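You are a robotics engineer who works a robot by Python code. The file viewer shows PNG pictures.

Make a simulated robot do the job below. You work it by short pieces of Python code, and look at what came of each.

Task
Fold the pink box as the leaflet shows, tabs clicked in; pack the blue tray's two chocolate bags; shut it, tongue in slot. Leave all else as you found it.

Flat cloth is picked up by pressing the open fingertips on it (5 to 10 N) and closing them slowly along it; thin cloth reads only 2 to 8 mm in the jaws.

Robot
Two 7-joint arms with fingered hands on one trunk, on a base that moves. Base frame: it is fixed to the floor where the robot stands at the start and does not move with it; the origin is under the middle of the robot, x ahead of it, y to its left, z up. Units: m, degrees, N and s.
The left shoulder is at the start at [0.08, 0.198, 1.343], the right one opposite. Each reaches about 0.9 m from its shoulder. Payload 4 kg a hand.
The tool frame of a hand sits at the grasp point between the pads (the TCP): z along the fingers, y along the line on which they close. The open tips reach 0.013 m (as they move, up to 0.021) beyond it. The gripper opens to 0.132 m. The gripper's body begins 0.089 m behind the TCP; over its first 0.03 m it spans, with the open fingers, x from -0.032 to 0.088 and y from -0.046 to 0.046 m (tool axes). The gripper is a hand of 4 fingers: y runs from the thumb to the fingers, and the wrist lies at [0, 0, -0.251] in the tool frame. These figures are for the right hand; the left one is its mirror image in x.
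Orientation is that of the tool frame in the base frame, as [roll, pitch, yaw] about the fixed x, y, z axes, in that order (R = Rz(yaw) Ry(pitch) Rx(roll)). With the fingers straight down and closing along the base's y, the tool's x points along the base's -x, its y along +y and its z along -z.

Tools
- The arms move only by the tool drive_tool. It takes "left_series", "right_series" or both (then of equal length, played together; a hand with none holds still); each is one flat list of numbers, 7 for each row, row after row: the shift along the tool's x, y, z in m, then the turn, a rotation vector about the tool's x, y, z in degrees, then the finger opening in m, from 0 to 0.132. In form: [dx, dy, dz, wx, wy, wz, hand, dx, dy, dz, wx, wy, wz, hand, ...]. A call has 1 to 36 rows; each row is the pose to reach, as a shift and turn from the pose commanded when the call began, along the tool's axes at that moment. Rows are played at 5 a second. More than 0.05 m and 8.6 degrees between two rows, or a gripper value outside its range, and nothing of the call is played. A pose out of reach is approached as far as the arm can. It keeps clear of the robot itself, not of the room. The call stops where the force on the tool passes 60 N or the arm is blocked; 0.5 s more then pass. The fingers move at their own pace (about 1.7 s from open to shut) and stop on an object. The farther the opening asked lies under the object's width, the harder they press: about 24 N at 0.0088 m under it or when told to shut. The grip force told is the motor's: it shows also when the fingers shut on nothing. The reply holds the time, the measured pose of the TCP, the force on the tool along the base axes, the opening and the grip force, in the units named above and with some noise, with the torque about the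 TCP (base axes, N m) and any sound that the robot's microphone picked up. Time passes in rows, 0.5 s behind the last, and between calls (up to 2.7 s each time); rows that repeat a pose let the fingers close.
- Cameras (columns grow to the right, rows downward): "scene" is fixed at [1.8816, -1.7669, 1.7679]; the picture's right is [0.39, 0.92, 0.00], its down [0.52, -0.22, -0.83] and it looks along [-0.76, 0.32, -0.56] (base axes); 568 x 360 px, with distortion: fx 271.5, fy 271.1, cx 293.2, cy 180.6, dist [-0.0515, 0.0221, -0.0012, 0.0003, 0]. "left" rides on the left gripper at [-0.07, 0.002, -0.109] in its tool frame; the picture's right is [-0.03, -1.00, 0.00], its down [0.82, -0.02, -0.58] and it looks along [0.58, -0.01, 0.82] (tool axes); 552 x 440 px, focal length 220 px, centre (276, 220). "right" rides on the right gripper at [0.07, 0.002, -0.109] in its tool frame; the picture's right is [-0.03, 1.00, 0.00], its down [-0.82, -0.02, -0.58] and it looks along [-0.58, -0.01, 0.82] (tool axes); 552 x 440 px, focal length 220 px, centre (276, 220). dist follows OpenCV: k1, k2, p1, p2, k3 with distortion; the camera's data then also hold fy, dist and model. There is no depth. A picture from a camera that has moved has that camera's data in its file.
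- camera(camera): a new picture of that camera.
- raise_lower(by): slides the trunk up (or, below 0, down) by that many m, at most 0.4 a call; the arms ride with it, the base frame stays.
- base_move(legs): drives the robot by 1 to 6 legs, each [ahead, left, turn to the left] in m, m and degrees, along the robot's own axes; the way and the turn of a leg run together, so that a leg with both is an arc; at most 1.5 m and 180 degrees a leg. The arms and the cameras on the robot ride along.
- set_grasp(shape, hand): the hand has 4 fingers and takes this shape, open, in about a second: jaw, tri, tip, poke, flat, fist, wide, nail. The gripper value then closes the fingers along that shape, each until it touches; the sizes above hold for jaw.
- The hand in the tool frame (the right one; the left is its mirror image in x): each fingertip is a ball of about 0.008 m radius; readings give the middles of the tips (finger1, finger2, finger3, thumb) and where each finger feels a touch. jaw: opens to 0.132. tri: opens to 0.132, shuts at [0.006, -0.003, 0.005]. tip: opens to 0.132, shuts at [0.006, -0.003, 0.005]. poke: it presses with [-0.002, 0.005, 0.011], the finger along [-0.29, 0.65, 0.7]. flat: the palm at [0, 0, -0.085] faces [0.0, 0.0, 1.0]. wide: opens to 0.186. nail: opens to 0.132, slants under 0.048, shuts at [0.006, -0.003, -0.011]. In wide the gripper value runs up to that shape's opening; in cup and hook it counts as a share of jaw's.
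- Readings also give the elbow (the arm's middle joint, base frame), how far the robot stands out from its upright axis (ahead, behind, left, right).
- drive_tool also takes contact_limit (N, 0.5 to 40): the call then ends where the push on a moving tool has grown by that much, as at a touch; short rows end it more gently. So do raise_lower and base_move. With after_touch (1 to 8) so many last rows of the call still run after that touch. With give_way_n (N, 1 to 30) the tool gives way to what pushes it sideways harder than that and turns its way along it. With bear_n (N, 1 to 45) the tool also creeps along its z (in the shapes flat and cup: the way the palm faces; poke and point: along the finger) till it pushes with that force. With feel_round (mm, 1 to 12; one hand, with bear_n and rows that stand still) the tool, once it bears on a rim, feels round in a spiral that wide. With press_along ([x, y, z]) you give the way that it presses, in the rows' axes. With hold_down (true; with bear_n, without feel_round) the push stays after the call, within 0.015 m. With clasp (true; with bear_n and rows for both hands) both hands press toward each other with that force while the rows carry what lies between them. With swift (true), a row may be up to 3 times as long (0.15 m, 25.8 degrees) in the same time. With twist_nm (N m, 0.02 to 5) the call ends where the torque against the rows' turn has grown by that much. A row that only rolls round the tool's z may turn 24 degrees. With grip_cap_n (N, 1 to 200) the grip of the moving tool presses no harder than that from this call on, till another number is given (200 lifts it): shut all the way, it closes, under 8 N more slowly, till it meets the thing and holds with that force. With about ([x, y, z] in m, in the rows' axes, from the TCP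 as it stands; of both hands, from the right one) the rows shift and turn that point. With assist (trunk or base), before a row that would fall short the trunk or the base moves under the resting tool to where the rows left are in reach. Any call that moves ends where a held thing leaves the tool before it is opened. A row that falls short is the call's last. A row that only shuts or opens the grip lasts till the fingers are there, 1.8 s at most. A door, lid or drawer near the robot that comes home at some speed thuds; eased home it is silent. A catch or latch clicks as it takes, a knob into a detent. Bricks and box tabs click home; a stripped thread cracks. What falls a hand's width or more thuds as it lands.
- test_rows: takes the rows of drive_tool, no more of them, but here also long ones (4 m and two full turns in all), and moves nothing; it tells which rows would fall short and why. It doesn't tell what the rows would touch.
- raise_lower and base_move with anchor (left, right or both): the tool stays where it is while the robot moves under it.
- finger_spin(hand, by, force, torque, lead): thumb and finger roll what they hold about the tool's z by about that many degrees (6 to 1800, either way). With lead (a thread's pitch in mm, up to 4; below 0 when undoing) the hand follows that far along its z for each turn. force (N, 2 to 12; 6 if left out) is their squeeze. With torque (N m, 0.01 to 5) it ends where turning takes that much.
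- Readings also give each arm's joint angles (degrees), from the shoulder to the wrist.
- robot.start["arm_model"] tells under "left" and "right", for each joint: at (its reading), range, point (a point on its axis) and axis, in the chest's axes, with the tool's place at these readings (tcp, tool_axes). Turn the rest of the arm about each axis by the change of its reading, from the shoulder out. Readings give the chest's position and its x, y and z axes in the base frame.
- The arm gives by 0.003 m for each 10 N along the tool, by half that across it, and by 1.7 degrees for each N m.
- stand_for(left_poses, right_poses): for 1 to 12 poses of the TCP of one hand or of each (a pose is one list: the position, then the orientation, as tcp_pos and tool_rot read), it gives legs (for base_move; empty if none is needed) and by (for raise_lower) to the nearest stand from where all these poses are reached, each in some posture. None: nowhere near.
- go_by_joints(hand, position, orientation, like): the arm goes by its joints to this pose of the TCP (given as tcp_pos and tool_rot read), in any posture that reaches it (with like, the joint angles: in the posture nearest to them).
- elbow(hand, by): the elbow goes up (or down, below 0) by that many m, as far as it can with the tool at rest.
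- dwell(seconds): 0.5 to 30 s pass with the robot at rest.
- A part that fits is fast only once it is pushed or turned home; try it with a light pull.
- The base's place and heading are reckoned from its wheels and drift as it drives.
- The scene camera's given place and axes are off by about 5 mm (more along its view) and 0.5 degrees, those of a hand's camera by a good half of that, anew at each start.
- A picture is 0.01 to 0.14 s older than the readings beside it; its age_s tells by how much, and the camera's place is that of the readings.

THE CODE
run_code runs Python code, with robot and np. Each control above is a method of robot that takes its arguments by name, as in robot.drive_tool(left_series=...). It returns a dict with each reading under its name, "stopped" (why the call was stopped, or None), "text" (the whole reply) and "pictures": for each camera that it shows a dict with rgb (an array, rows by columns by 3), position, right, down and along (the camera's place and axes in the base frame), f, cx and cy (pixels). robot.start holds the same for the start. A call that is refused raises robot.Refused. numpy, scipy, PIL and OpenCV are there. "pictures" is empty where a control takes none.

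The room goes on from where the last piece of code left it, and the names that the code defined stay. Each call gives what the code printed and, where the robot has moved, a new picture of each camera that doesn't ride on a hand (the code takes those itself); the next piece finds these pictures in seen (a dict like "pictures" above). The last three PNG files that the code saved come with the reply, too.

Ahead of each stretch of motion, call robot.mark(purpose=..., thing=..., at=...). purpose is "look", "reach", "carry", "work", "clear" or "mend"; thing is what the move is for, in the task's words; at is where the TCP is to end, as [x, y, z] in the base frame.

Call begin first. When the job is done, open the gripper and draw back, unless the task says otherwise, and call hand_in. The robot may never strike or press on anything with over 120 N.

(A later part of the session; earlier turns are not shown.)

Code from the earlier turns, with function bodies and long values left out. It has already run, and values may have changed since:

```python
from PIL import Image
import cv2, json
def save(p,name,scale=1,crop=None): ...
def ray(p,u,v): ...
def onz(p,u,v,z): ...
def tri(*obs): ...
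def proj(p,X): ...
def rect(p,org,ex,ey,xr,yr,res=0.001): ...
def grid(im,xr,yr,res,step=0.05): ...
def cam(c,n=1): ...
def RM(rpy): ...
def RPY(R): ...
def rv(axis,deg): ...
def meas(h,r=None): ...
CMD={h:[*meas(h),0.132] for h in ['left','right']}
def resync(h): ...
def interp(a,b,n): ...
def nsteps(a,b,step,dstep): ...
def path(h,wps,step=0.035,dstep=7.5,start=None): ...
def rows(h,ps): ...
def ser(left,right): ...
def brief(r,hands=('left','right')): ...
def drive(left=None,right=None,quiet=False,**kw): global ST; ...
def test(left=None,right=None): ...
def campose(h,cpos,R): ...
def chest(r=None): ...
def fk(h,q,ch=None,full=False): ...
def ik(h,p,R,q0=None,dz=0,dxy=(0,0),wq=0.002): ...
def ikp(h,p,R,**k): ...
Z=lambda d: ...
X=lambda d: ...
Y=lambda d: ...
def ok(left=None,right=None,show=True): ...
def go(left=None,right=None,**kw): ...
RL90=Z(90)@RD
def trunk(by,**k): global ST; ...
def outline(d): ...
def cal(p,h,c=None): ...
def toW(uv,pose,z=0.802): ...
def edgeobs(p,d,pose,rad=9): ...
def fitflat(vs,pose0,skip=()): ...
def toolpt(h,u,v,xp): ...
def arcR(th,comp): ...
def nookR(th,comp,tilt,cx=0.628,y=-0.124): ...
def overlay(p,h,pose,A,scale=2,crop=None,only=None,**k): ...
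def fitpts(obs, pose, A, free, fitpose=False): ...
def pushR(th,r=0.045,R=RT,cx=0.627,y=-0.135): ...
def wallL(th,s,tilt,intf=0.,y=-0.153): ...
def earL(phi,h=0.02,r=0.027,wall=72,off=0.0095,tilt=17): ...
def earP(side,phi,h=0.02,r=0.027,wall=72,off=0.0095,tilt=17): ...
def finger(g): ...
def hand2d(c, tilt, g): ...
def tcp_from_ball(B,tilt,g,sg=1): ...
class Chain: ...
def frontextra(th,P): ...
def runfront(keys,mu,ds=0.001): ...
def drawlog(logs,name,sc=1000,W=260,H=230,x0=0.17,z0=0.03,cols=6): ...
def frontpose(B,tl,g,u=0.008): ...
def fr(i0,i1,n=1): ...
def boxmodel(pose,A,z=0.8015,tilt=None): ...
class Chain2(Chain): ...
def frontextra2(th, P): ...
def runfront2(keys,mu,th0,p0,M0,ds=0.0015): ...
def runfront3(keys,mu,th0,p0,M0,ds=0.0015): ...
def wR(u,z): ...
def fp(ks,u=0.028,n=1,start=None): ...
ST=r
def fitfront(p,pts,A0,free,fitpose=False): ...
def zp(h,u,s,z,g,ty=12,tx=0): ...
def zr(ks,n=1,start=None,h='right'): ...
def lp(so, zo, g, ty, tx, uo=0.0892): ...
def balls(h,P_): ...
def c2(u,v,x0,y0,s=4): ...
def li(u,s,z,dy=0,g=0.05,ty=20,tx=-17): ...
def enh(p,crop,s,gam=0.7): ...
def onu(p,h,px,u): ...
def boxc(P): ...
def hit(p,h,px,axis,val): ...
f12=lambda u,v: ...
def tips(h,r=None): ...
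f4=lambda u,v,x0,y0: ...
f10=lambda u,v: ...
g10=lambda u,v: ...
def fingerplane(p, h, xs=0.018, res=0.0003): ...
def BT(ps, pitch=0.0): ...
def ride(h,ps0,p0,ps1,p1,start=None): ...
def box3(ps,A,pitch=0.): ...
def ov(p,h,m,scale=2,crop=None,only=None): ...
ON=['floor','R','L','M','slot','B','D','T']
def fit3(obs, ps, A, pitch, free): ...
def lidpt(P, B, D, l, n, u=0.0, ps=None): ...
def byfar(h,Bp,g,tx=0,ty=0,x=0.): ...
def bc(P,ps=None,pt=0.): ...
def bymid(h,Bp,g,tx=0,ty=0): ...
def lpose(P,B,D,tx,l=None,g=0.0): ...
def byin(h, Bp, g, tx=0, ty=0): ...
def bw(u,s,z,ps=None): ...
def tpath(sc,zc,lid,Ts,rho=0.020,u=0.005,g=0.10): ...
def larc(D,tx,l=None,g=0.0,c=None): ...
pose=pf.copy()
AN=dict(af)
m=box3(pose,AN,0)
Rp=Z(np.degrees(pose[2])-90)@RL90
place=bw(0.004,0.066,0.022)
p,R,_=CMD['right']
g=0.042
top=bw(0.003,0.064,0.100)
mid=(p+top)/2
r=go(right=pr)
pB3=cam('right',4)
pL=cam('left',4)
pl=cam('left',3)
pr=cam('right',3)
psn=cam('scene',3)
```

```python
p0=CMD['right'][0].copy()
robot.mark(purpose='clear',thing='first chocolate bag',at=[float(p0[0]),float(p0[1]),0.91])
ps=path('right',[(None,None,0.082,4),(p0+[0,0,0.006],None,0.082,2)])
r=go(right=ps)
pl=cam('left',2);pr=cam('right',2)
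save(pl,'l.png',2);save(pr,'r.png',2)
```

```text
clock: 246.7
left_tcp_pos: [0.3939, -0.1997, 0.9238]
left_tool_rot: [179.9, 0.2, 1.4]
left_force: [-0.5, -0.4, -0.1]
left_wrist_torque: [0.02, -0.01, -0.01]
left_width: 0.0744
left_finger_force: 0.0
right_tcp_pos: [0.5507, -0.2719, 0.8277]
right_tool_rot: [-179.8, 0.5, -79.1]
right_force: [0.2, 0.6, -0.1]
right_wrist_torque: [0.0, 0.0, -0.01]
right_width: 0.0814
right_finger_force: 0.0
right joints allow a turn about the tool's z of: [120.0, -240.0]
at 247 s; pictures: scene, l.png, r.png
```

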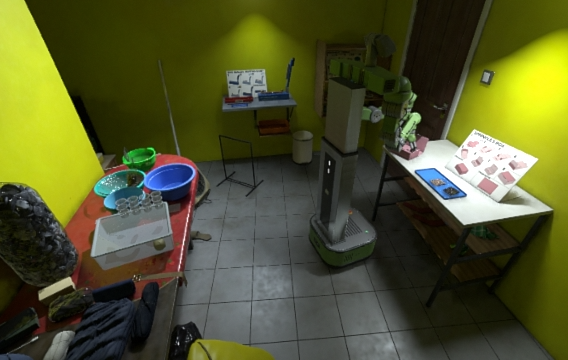

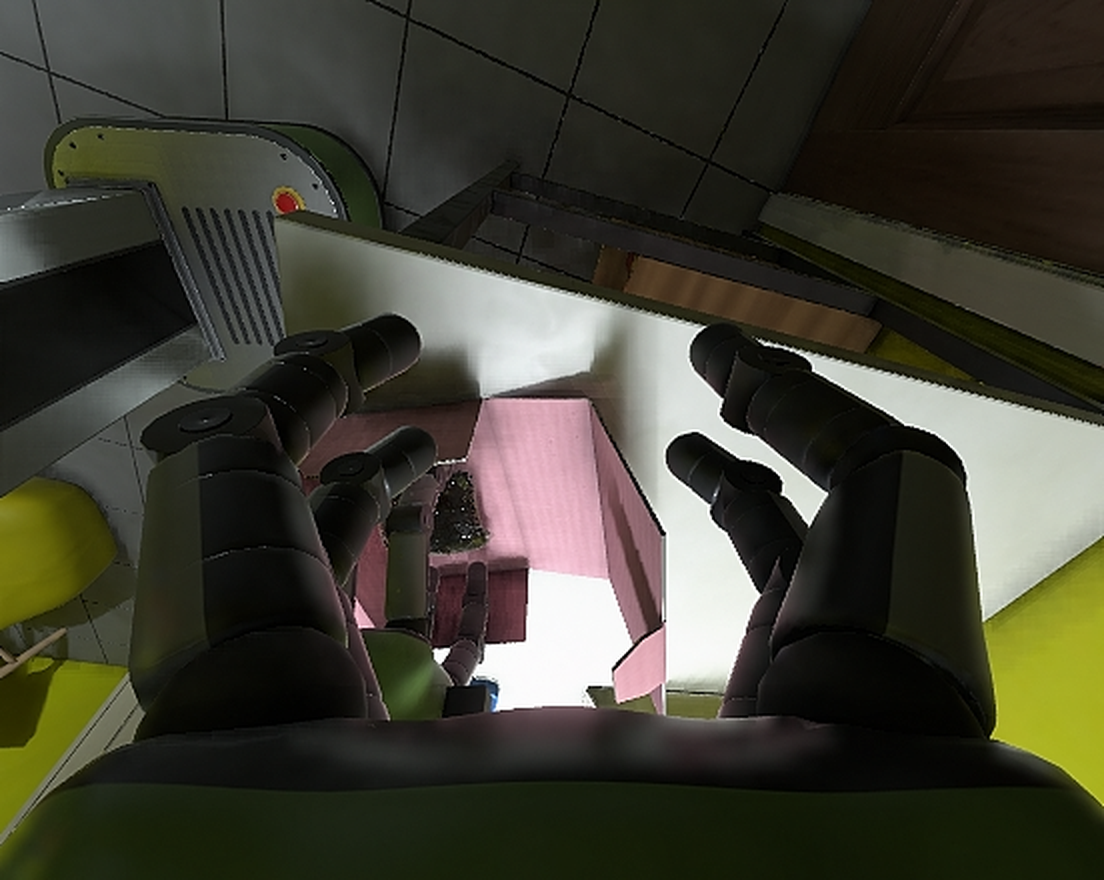

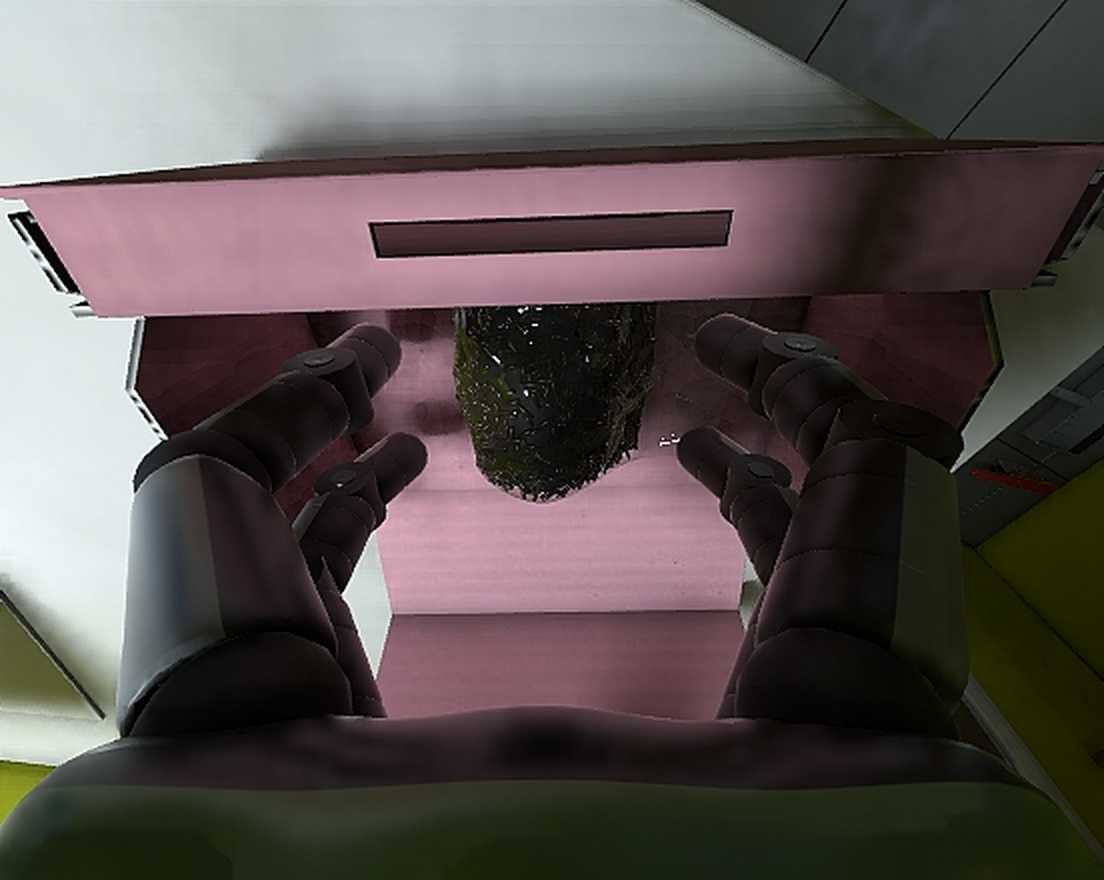

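```python
p1=np.array([p0[0],p0[1],0.905])
r=go(right=path('right',[(p1,None,0.082,3)]))
pl=cam('left',3);pr=cam('right',3)
save(pl,'l.png',2);enh(pr,(130,40,430,300),4,0.6).save('r.png')
prA=pr;plA=pl
```

```text
clock: 247.8
left_tcp_pos: [0.3939, -0.1998, 0.9239]
left_tool_rot: [179.9, 0.2, 1.4]
left_force: [0.8, 0.0, 0.1]
left_wrist_torque: [0.02, 0.0, 0.0]
left_width: 0.0744
left_finger_force: 0.1
right_tcp_pos: [0.5493, -0.2723, 0.9035]
right_tool_rot: [-179.9, 0.6, -79.1]
right_force: [-0.6, -0.2, 0.2]
right_wrist_torque: [0.0, 0.02, 0.01]
right_width: 0.0814
right_finger_force: 0.1
right joints allow a turn about the tool's z of: [130.0, -230.0]
at 248 s; pictures: scene, l.png, r.png
```

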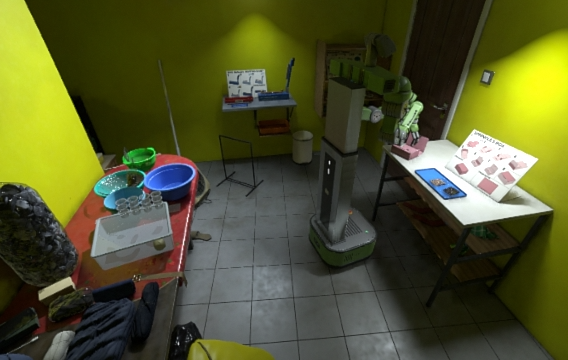

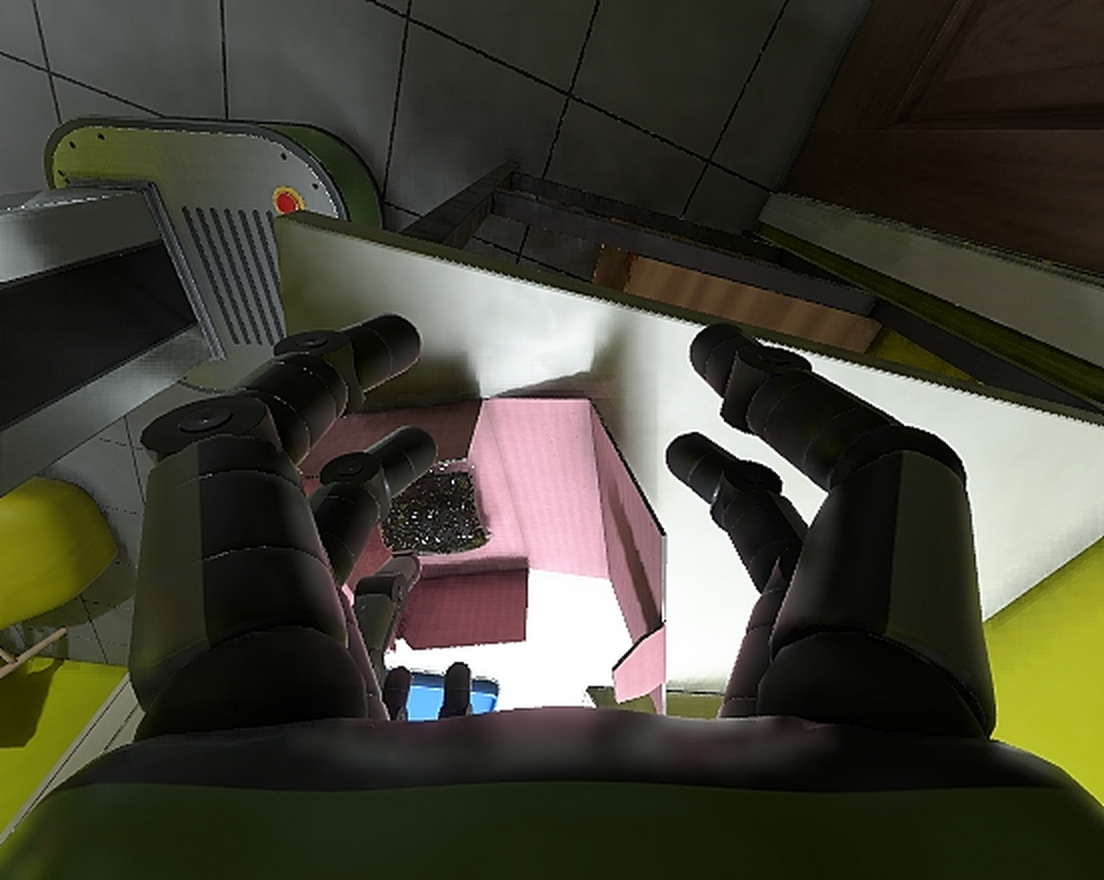

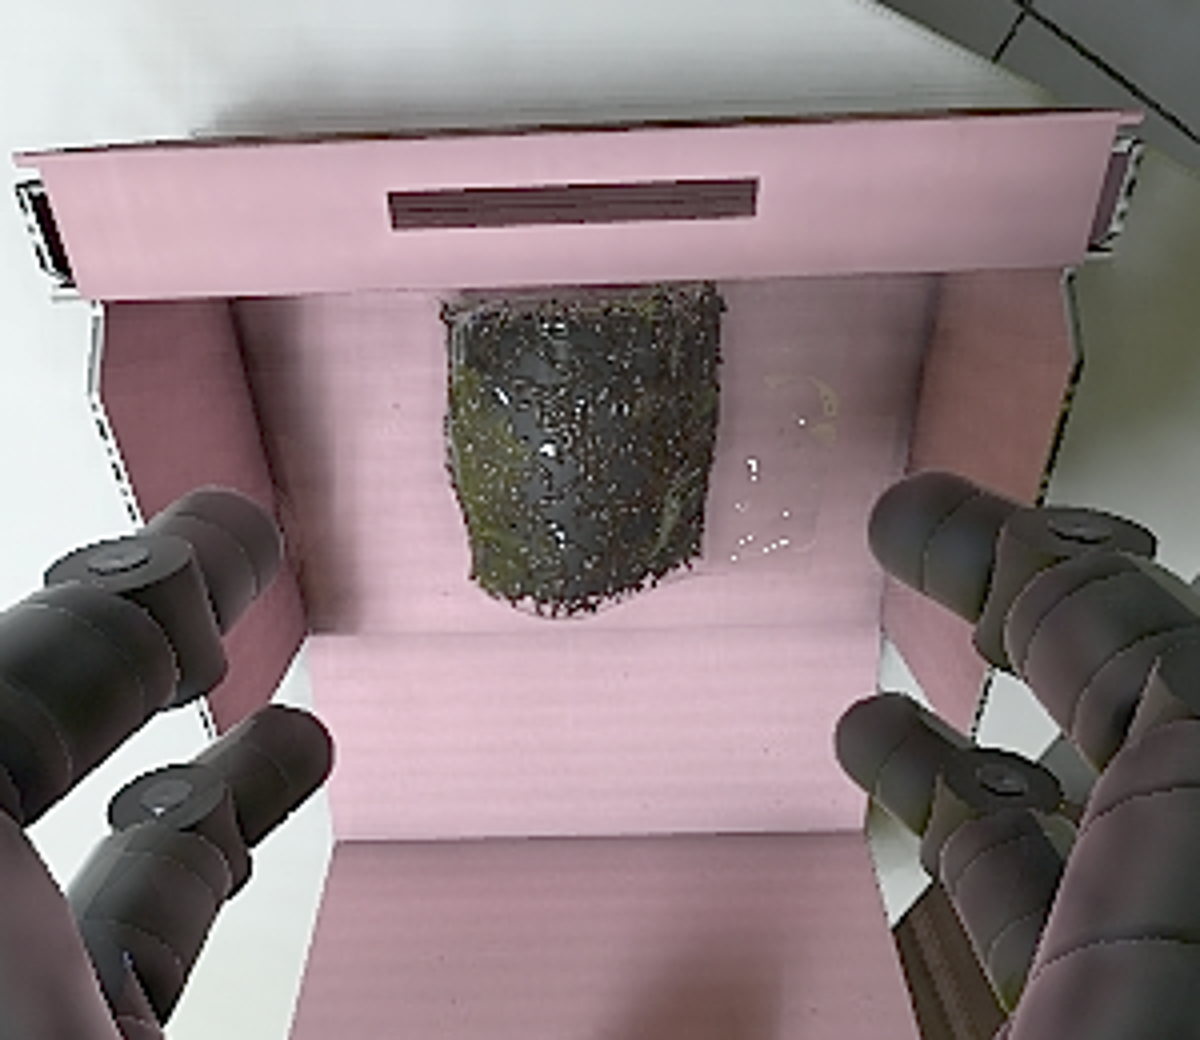

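```python
def P4(u,v): return (130+u/4-0.375,40+v/4-0.375)
for nm,px,z in [('rearA',P4(472,585),0.006),('rearB',P4(703,560),0.006),('frontA',P4(445,310),0.006),('frontB',P4(720,295),0.006),('flap',P4(820,540),0.003)]:
    print(nm,np.round(hit(prA,'right',px,2,0.801+z),4), np.round(hit(prA,'right',px,2,z),4))
for z in (0.02,0.03,0.04): print(z,np.round(hit(prA,'right',P4(560,615),2,0.801+z),4),np.round(hit(prA,'right',P4(560,615),2,z),4))
enh(plA,(160,190,300,340),6,0.6).save('l.png')
m=box3(pose,AN);ov(prA,'right',m,3,(100,30,450,330),only=ON).save('r.png')
```

```text
rearA [-0.0927 -0.31    0.807 ] [0.0299 0.0971 0.006 ]
rearB [ 0.0801 -0.2935  0.807 ] [-0.0295  0.0914  0.006 ]
frontA [-0.0909 -0.119   0.807 ] [0.0293 0.0314 0.006 ]
frontB [ 0.0806 -0.1143  0.807 ] [-0.0297  0.0298  0.006 ]
flap [ 0.1638 -0.2782  0.804 ] [-0.0594  0.088   0.003 ]
0.02 [-0.0281 -0.345   0.821 ] [0.0069 0.0987 0.02  ]
0.03 [-0.0285 -0.3505  0.831 ] [0.0064 0.0931 0.03  ]
0.04 [-0.0289 -0.356   0.841 ] [0.006  0.0876 0.04  ]
at 248 s; pictures: l.png, r.png
```

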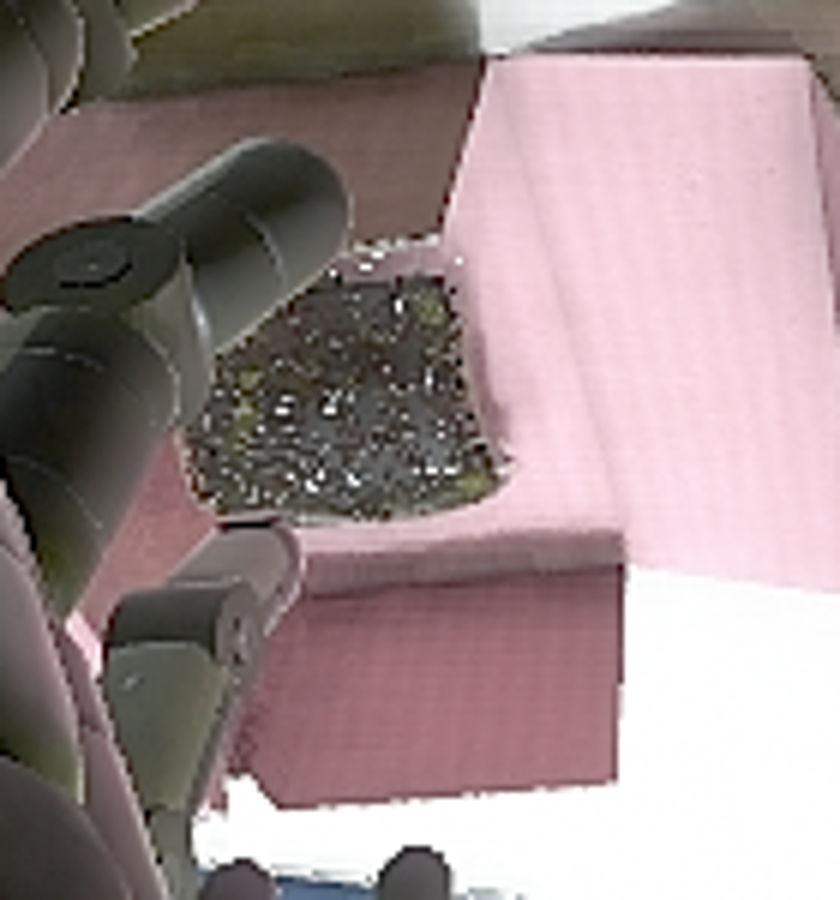

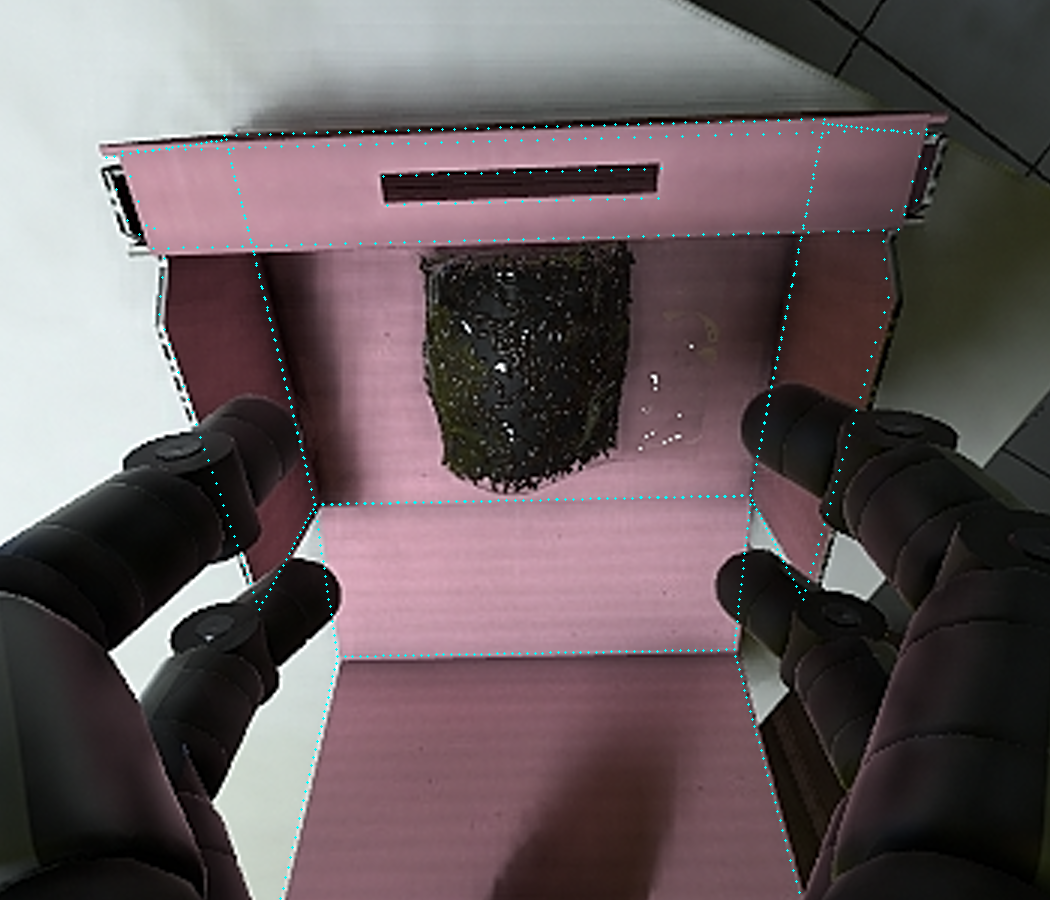

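```python
Rb=Z(5)@RL90
ph=np.array([1.04,-0.347,0.885])
ps=path('right',[(np.array([0.70,-0.31,0.915]),Z(-55)@RL90,0.09),(np.array([0.98,-0.345,0.905]),Z(0)@RL90,0.11),(ph,Rb,0.11)],step=0.042)
print(len(ps));test(right=ps)
ikp('right',[1.042,-0.35,0.82],Rb)
```

```text
14
every row is in reach
right fingertips at the last pose, as now bent (base frame): [[1.063, -0.395, 0.88], [1.028, -0.399, 0.879], [1.019, -0.302, 0.88], [1.055, -0.298, 0.881]]
right [ 1.042 -0.35   0.82 ] [ 41. -11.  62.  51. 135. 128. -91.] err 0.000 0.0 margin 29 j5
at 248 s; pictures: scene
```

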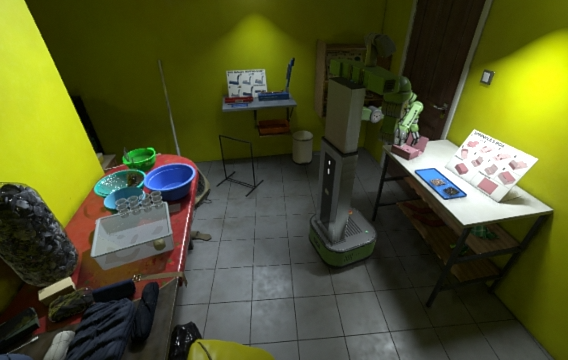

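```python
robot.mark(purpose='reach',thing='second chocolate bag',at=[1.042,-0.35,0.82])
r=go(right=ps)
pr=cam('right',3);prB=pr
save(pr,'r.png',2)
```

```text
clock: 251.5
left_tcp_pos: [0.3959, -0.1975, 0.9234]
left_tool_rot: [179.9, 0.3, 1.4]
left_force: [-0.1, -0.5, 0.1]
left_wrist_torque: [-0.02, 0.01, 0.0]
left_width: 0.0744
left_finger_force: 0.1
right_tcp_pos: [1.0412, -0.3465, 0.8875]
right_tool_rot: [-179.5, -0.2, 4.9]
right_force: [-0.5, -0.1, 0.4]
right_wrist_torque: [0.01, 0.01, 0.0]
right_width: 0.1083
right_finger_force: 0.1
right joints allow a turn about the tool's z of: [290.0, -80.0]
at 252 s; pictures: scene, r.png
```

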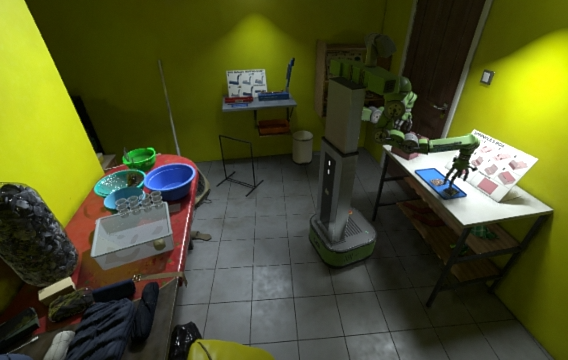

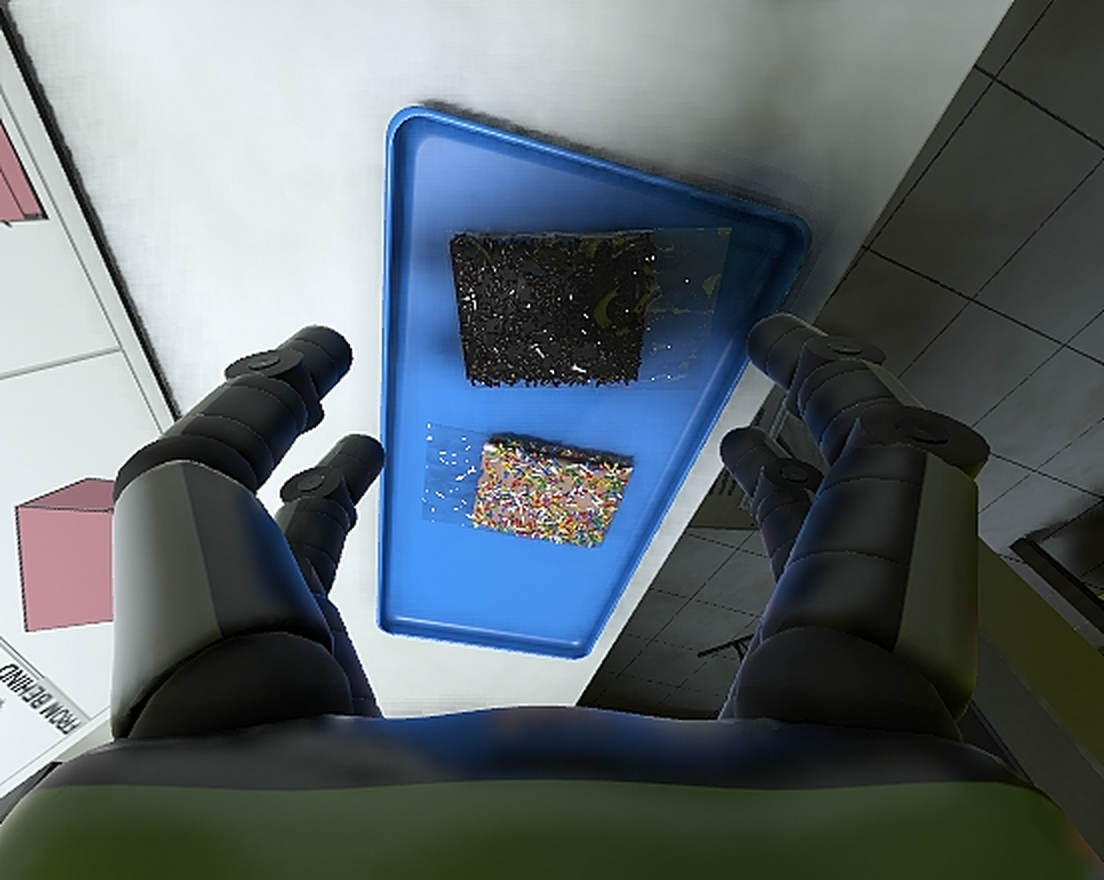

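```python
q=cal(prB,'right')
def topv(q,z,xr,yr,res=0.0002,balls=None):
    im=rect(q,[0,0,z],[1,0,0],[0,1,0],xr,yr,res)
    im=(255*(im/255.)**0.65).astype(np.uint8).copy()
    for x in np.arange(np.ceil(xr[0]*100)/100,xr[1],0.01):
        c=int((x-xr[0])/res);cv2.line(im,(c,0),(c,8),(255,0,0),1);cv2.putText(im,'%.2f'%x,(c-14,20),0,0.4,(255,0,0),1)
    for y in np.arange(np.ceil(yr[0]*100)/100,yr[1],0.01):
        c=int((yr[1]-y)/res);cv2.line(im,(0,c),(8,c),(255,0,0),1);cv2.putText(im,'%.2f'%y,(10,c+4),0,0.4,(255,0,0),1)
    for b in balls if balls is not None else []:
        cv2.circle(im,(int((b[0]-xr[0])/res),int((yr[1]-b[1])/res)),int(0.008/res),(0,255,0),1)
    return Image.fromarray(im)
def ballsat(p,R,g): return [p+R@np.array([x,s*(g/2+0.008),0.005]) for x in (-0.018,0.018) for s in (-1,1)]
pg=np.array([1.044,-0.348,0.82])
topv(q,0.810,(0.96,1.14),(-0.45,-0.26),balls=ballsat(pg,Rb,0.0875)).save('t.png')
topv(q,0.816,(0.96,1.14),(-0.45,-0.26),balls=ballsat(pg,Rb,0.0875)).save('t2.png')
```

```text
at 252 s; pictures: t.png, t2.png
```

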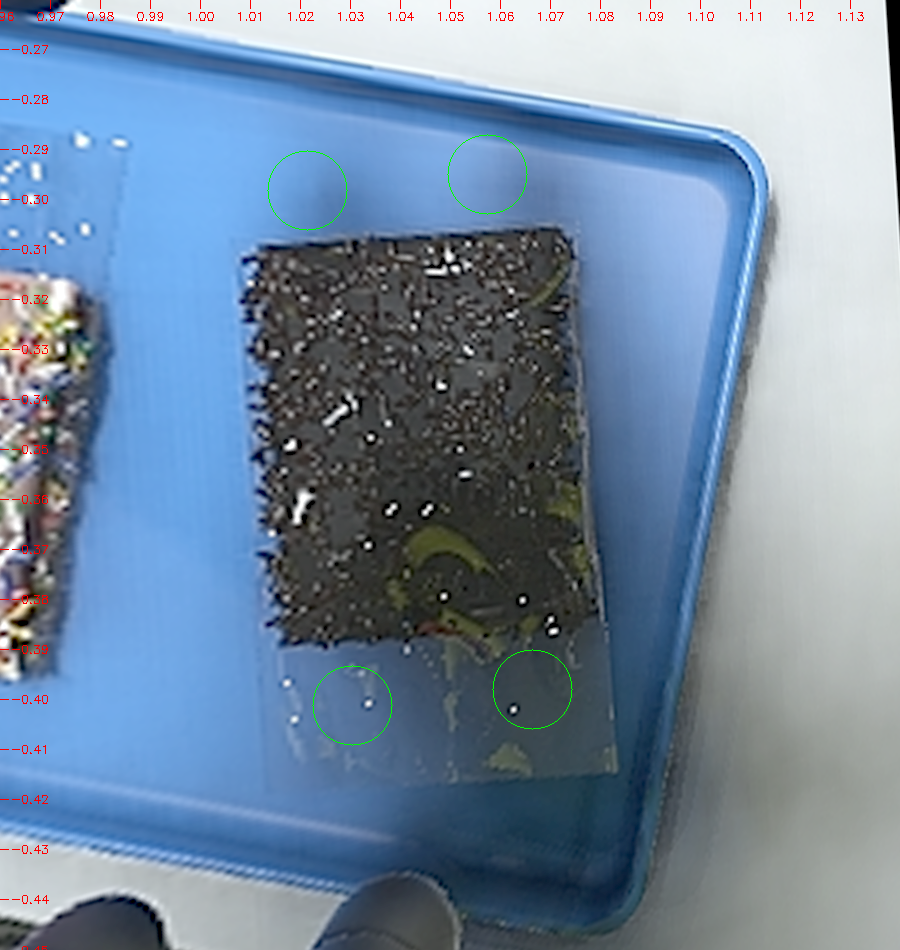

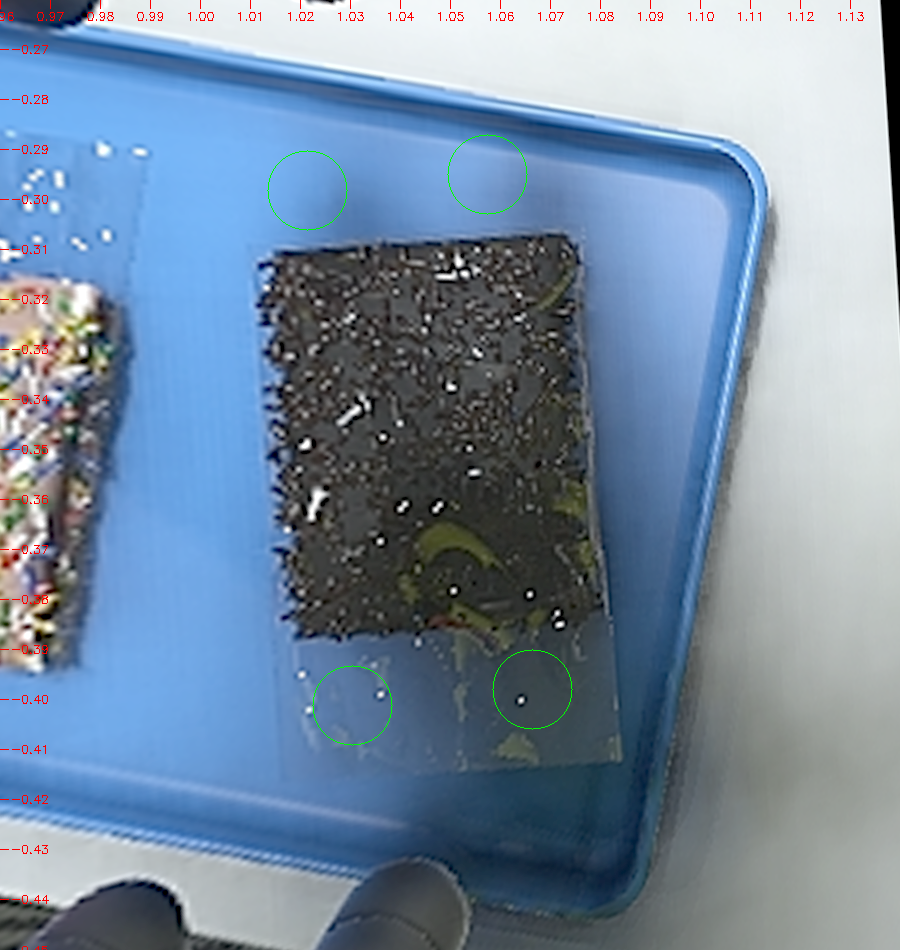

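```python
robot.mark(purpose='reach',thing='second chocolate bag',at=[1.044,-0.3485,0.82])
pc=np.array([1.0432,-0.349,0.826])
r=go(right=path('right',[(pc+[0,0,0.02],Rb,0.0875,2),(pc,Rb,0.0875,2)]),quiet=True);print(meas('right')[0],r['right_force'],r['right_width'])
r=go(right=path('right',[(pc-[0,0,0.010],Rb,0.0875,10)]),contact_limit=2)
pr=cam('right',2);save(pr,'r.png',2)
```

```text
[ 1.045  -0.3507  0.828 ] [0.7, 0.7, 0.0] 0.0879
resync right
clock: 256.0
left_tcp_pos: [0.3956, -0.1977, 0.9235]
left_tool_rot: [179.9, 0.3, 1.4]
left_force: [0.6, -0.1, 0.3]
left_wrist_torque: [0.02, -0.01, 0.03]
left_width: 0.0744
left_finger_force: 0.1
right_tcp_pos: [1.0453, -0.3505, 0.8212]
right_tool_rot: [-179.9, 0.0, 5.0]
right_force: [0.0, -1.5, 2.2]
right_wrist_torque: [-0.1, -0.03, 0.02]
right_width: 0.0873
right_finger_force: 0.1
right joints allow a turn about the tool's z of: [280.0, -90.0]
stopped in row 9 (right hand): the force on the tool changed by as much as was asked; the commanded pose now lies on the row's line, as far along as the tool got
at 256 s; pictures: scene, r.png
```

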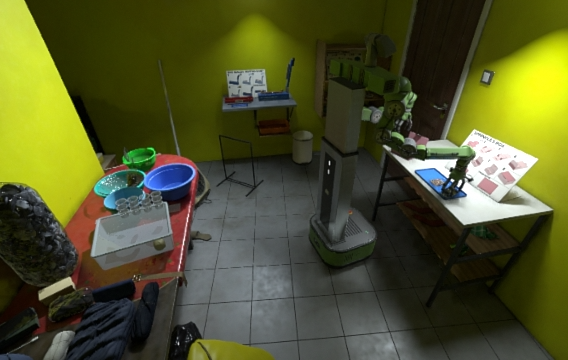

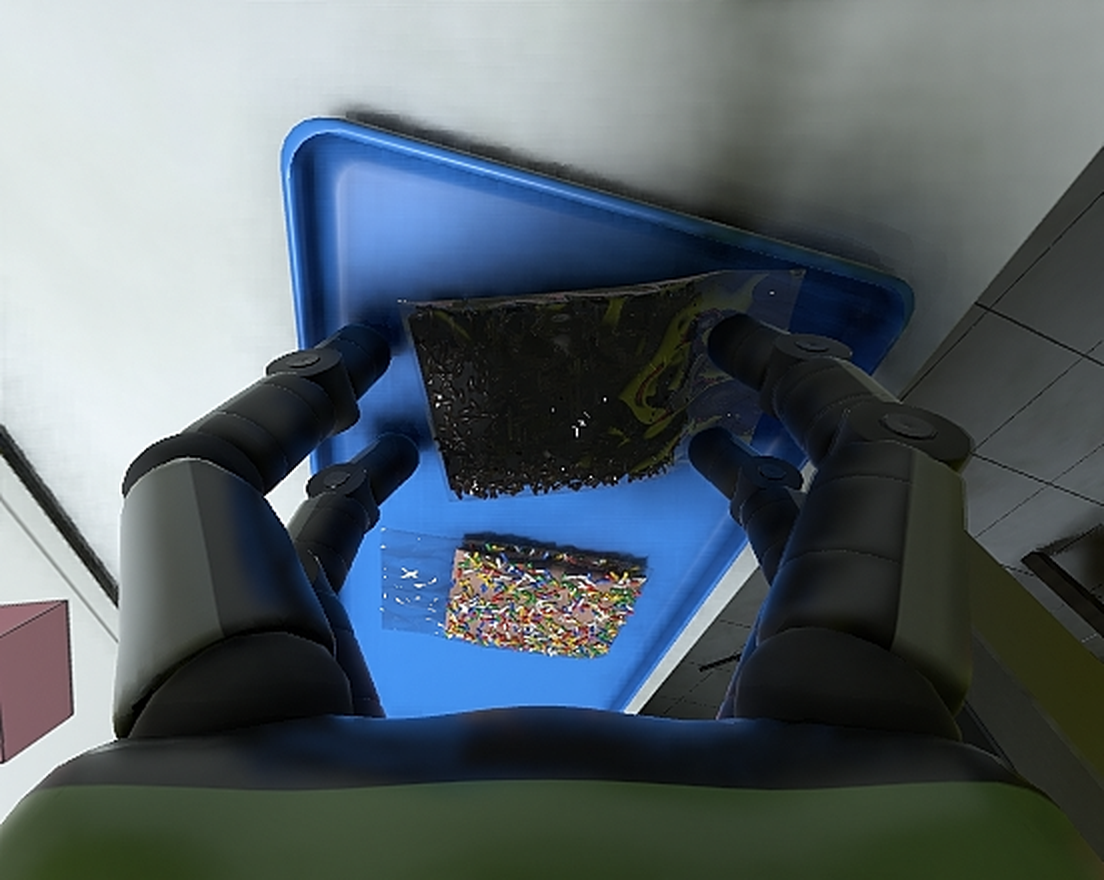

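```python
pq=CMD['right'][0].copy()
r=go(right=[(pq-[0,0,0.0005],CMD['right'][1],0.078),(pq-[0,0,0.001],CMD['right'][1],0.066),(pq-[0,0,0.001],CMD['right'][1],0.064),(pq-[0,0,0.001],CMD['right'][1],0.064)],grip_cap_n=8)
pr=cam('right',2);save(pr,'r.png',2)
```

```text
clock: 258.1
left_tcp_pos: [0.3957, -0.1998, 0.924]
left_tool_rot: [179.9, 0.3, 1.4]
left_force: [-0.2, 0.0, 0.3]
left_mean force: [0.15, -0.43, -0.01]
left_wrist_torque: [0.03, 0.01, 0.03]
left_width: 0.0744
left_finger_force: 0.0
right_tcp_pos: [1.045, -0.3502, 0.8208]
right_tool_rot: [-179.9, 0.0, 4.9]
right_force: [-0.2, -0.2, 3.6]
right_mean force: [-0.55, -1.05, 2.43]
right_wrist_torque: [-0.14, 0.01, 0.0]
right_width: 0.0478
right_finger_force: 1.0
right joints allow a turn about the tool's z of: [280.0, -90.0]
at 258 s; pictures: scene, r.png
```

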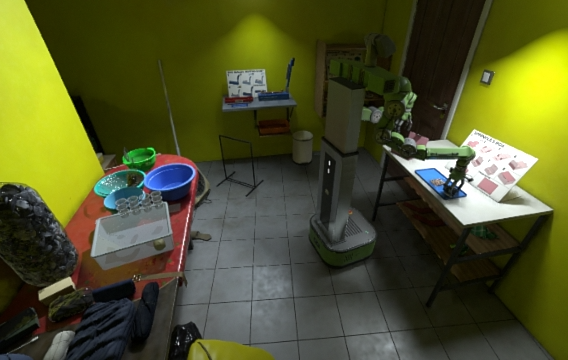

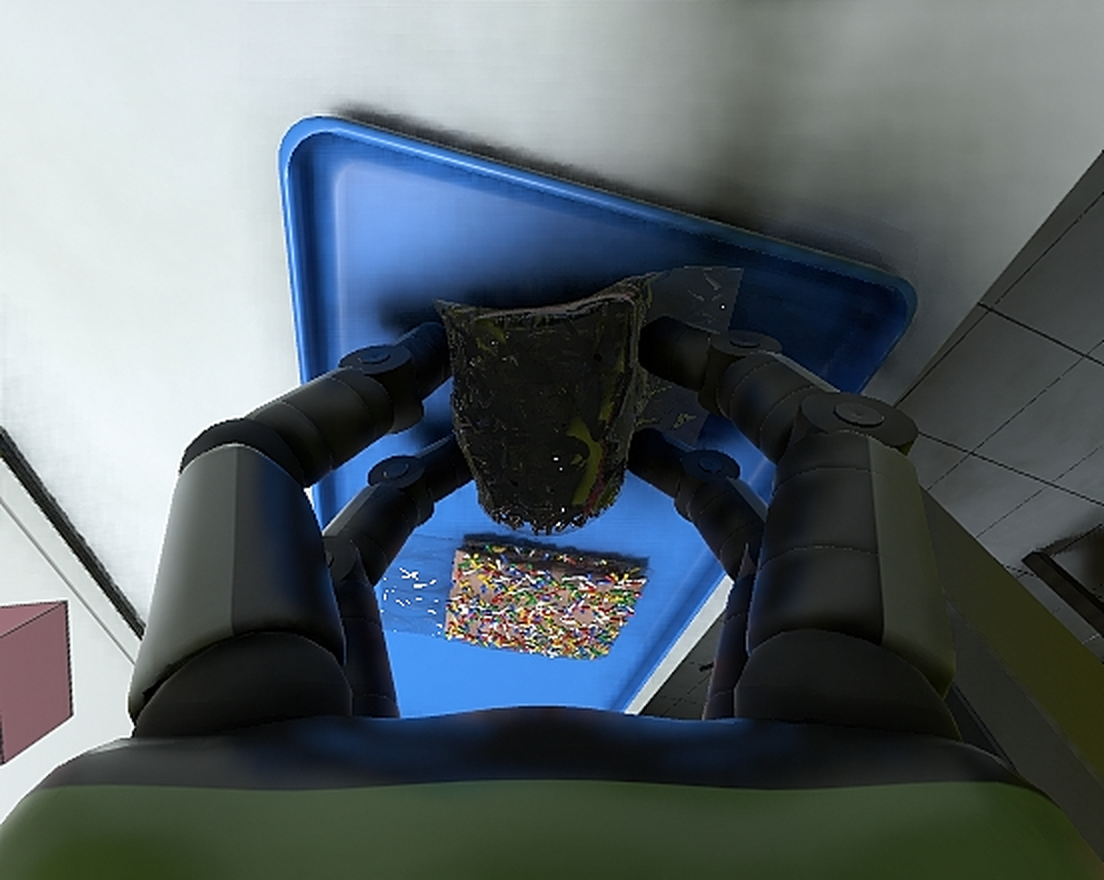

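```python
robot.mark(purpose='carry',thing='second chocolate bag',at=[float(v) for v in bw(0.003,0.064,0.03)])
pq=CMD['right'][0].copy();Rq=CMD['right'][1].copy()
r=go(right=[(pq,Rq,0.044),(pq+[0,0,0.002],Rq,0.042),(pq+[0,0,0.008],Rq,0.042),(pq+[0,0,0.02],Rq,0.042),(pq+[0,0,0.04],Rq,0.042)])
pr=cam('right',2);save(pr,'r.png',2)
enh(cam('scene',3),(410,130,490,210),10).save('s.png')
```

```text
clock: 259.8
left_tcp_pos: [0.3961, -0.1996, 0.9239]
left_tool_rot: [179.9, 0.3, 1.4]
left_force: [-0.1, -0.9, 0.6]
left_wrist_torque: [0.01, -0.01, 0.02]
left_width: 0.0744
left_finger_force: 0.1
right_tcp_pos: [1.0446, -0.3495, 0.8597]
right_tool_rot: [-179.7, -0.1, 4.9]
right_force: [0.4, -0.8, 0.0]
right_wrist_torque: [-0.03, -0.01, 0.02]
right_width: 0.0315
right_finger_force: 0.6
right joints allow a turn about the tool's z of: [290.0, -80.0]
at 260 s; pictures: scene, r.png, s.png
```

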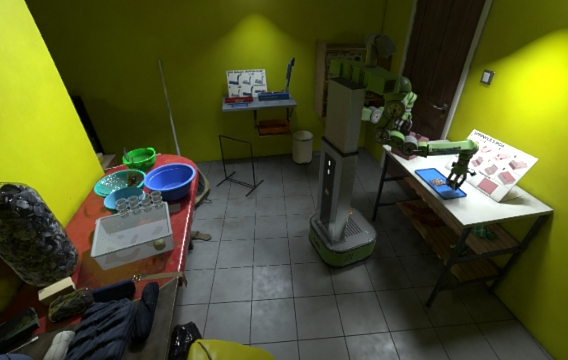

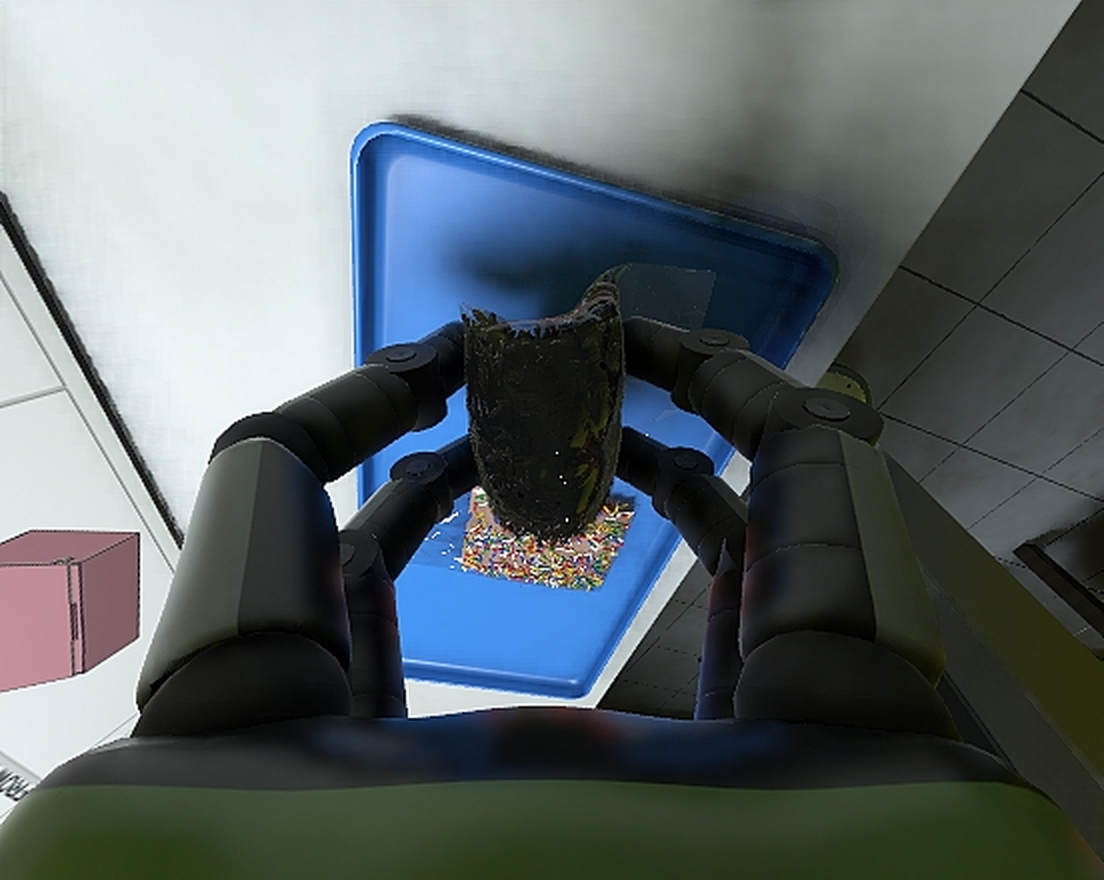

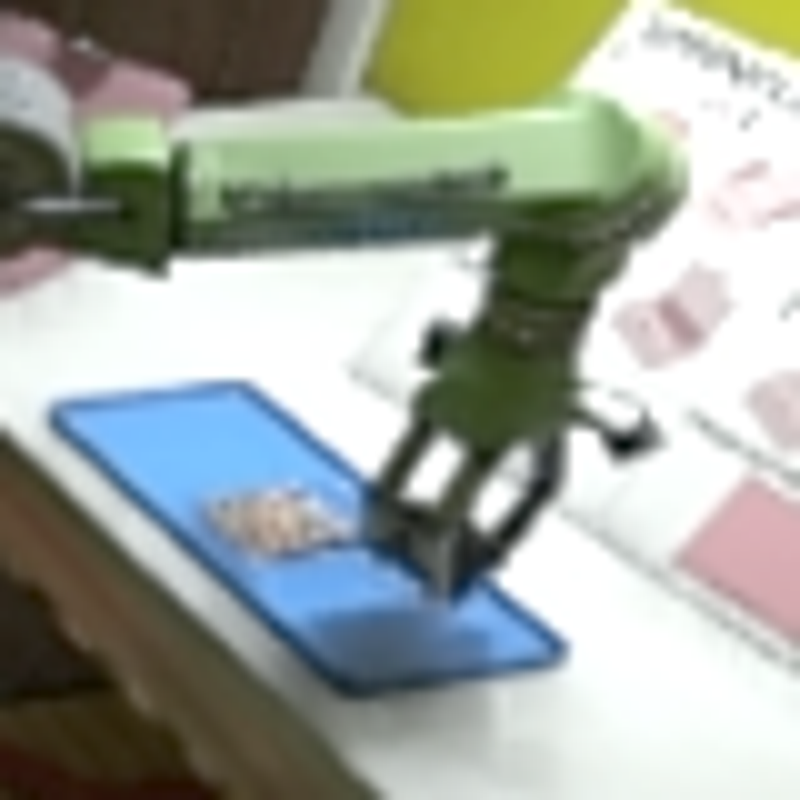

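```python
Rp=Z(np.degrees(pose[2])-90)@RL90
pa=bw(0.006,0.065,0.105)
ps=path('right',[(np.array([1.01,-0.345,0.895]),Z(2)@RL90,0.042),(np.array([0.92,-0.335,0.912]),Z(-14)@RL90,0.042),(bw(0.06,0.063,0.113),Z(-72)@RL90,0.042),(pa,Rp,0.042)],step=0.033)
print(len(ps))
r=go(right=ps)
pr=cam('right',2);save(pr,'r.png',2);pl=cam('left',2);save(pl,'l.png',2)
```

```text
17
clock: 264.4
left_tcp_pos: [0.3952, -0.1999, 0.9225]
left_tool_rot: [179.9, 0.2, 1.4]
left_force: [-0.7, 0.3, -0.1]
left_wrist_torque: [-0.04, 0.01, 0.02]
left_width: 0.0744
left_finger_force: 0.1
right_tcp_pos: [0.5507, -0.2687, 0.906]
right_tool_rot: [-180.0, 0.4, -79.1]
right_force: [0.9, 0.1, -0.1]
right_wrist_torque: [0.02, 0.0, -0.01]
right_width: 0.0316
right_finger_force: 0.2
right joints allow a turn about the tool's z of: [140.0, -230.0]
at 265 s; pictures: scene, r.png, l.png
```

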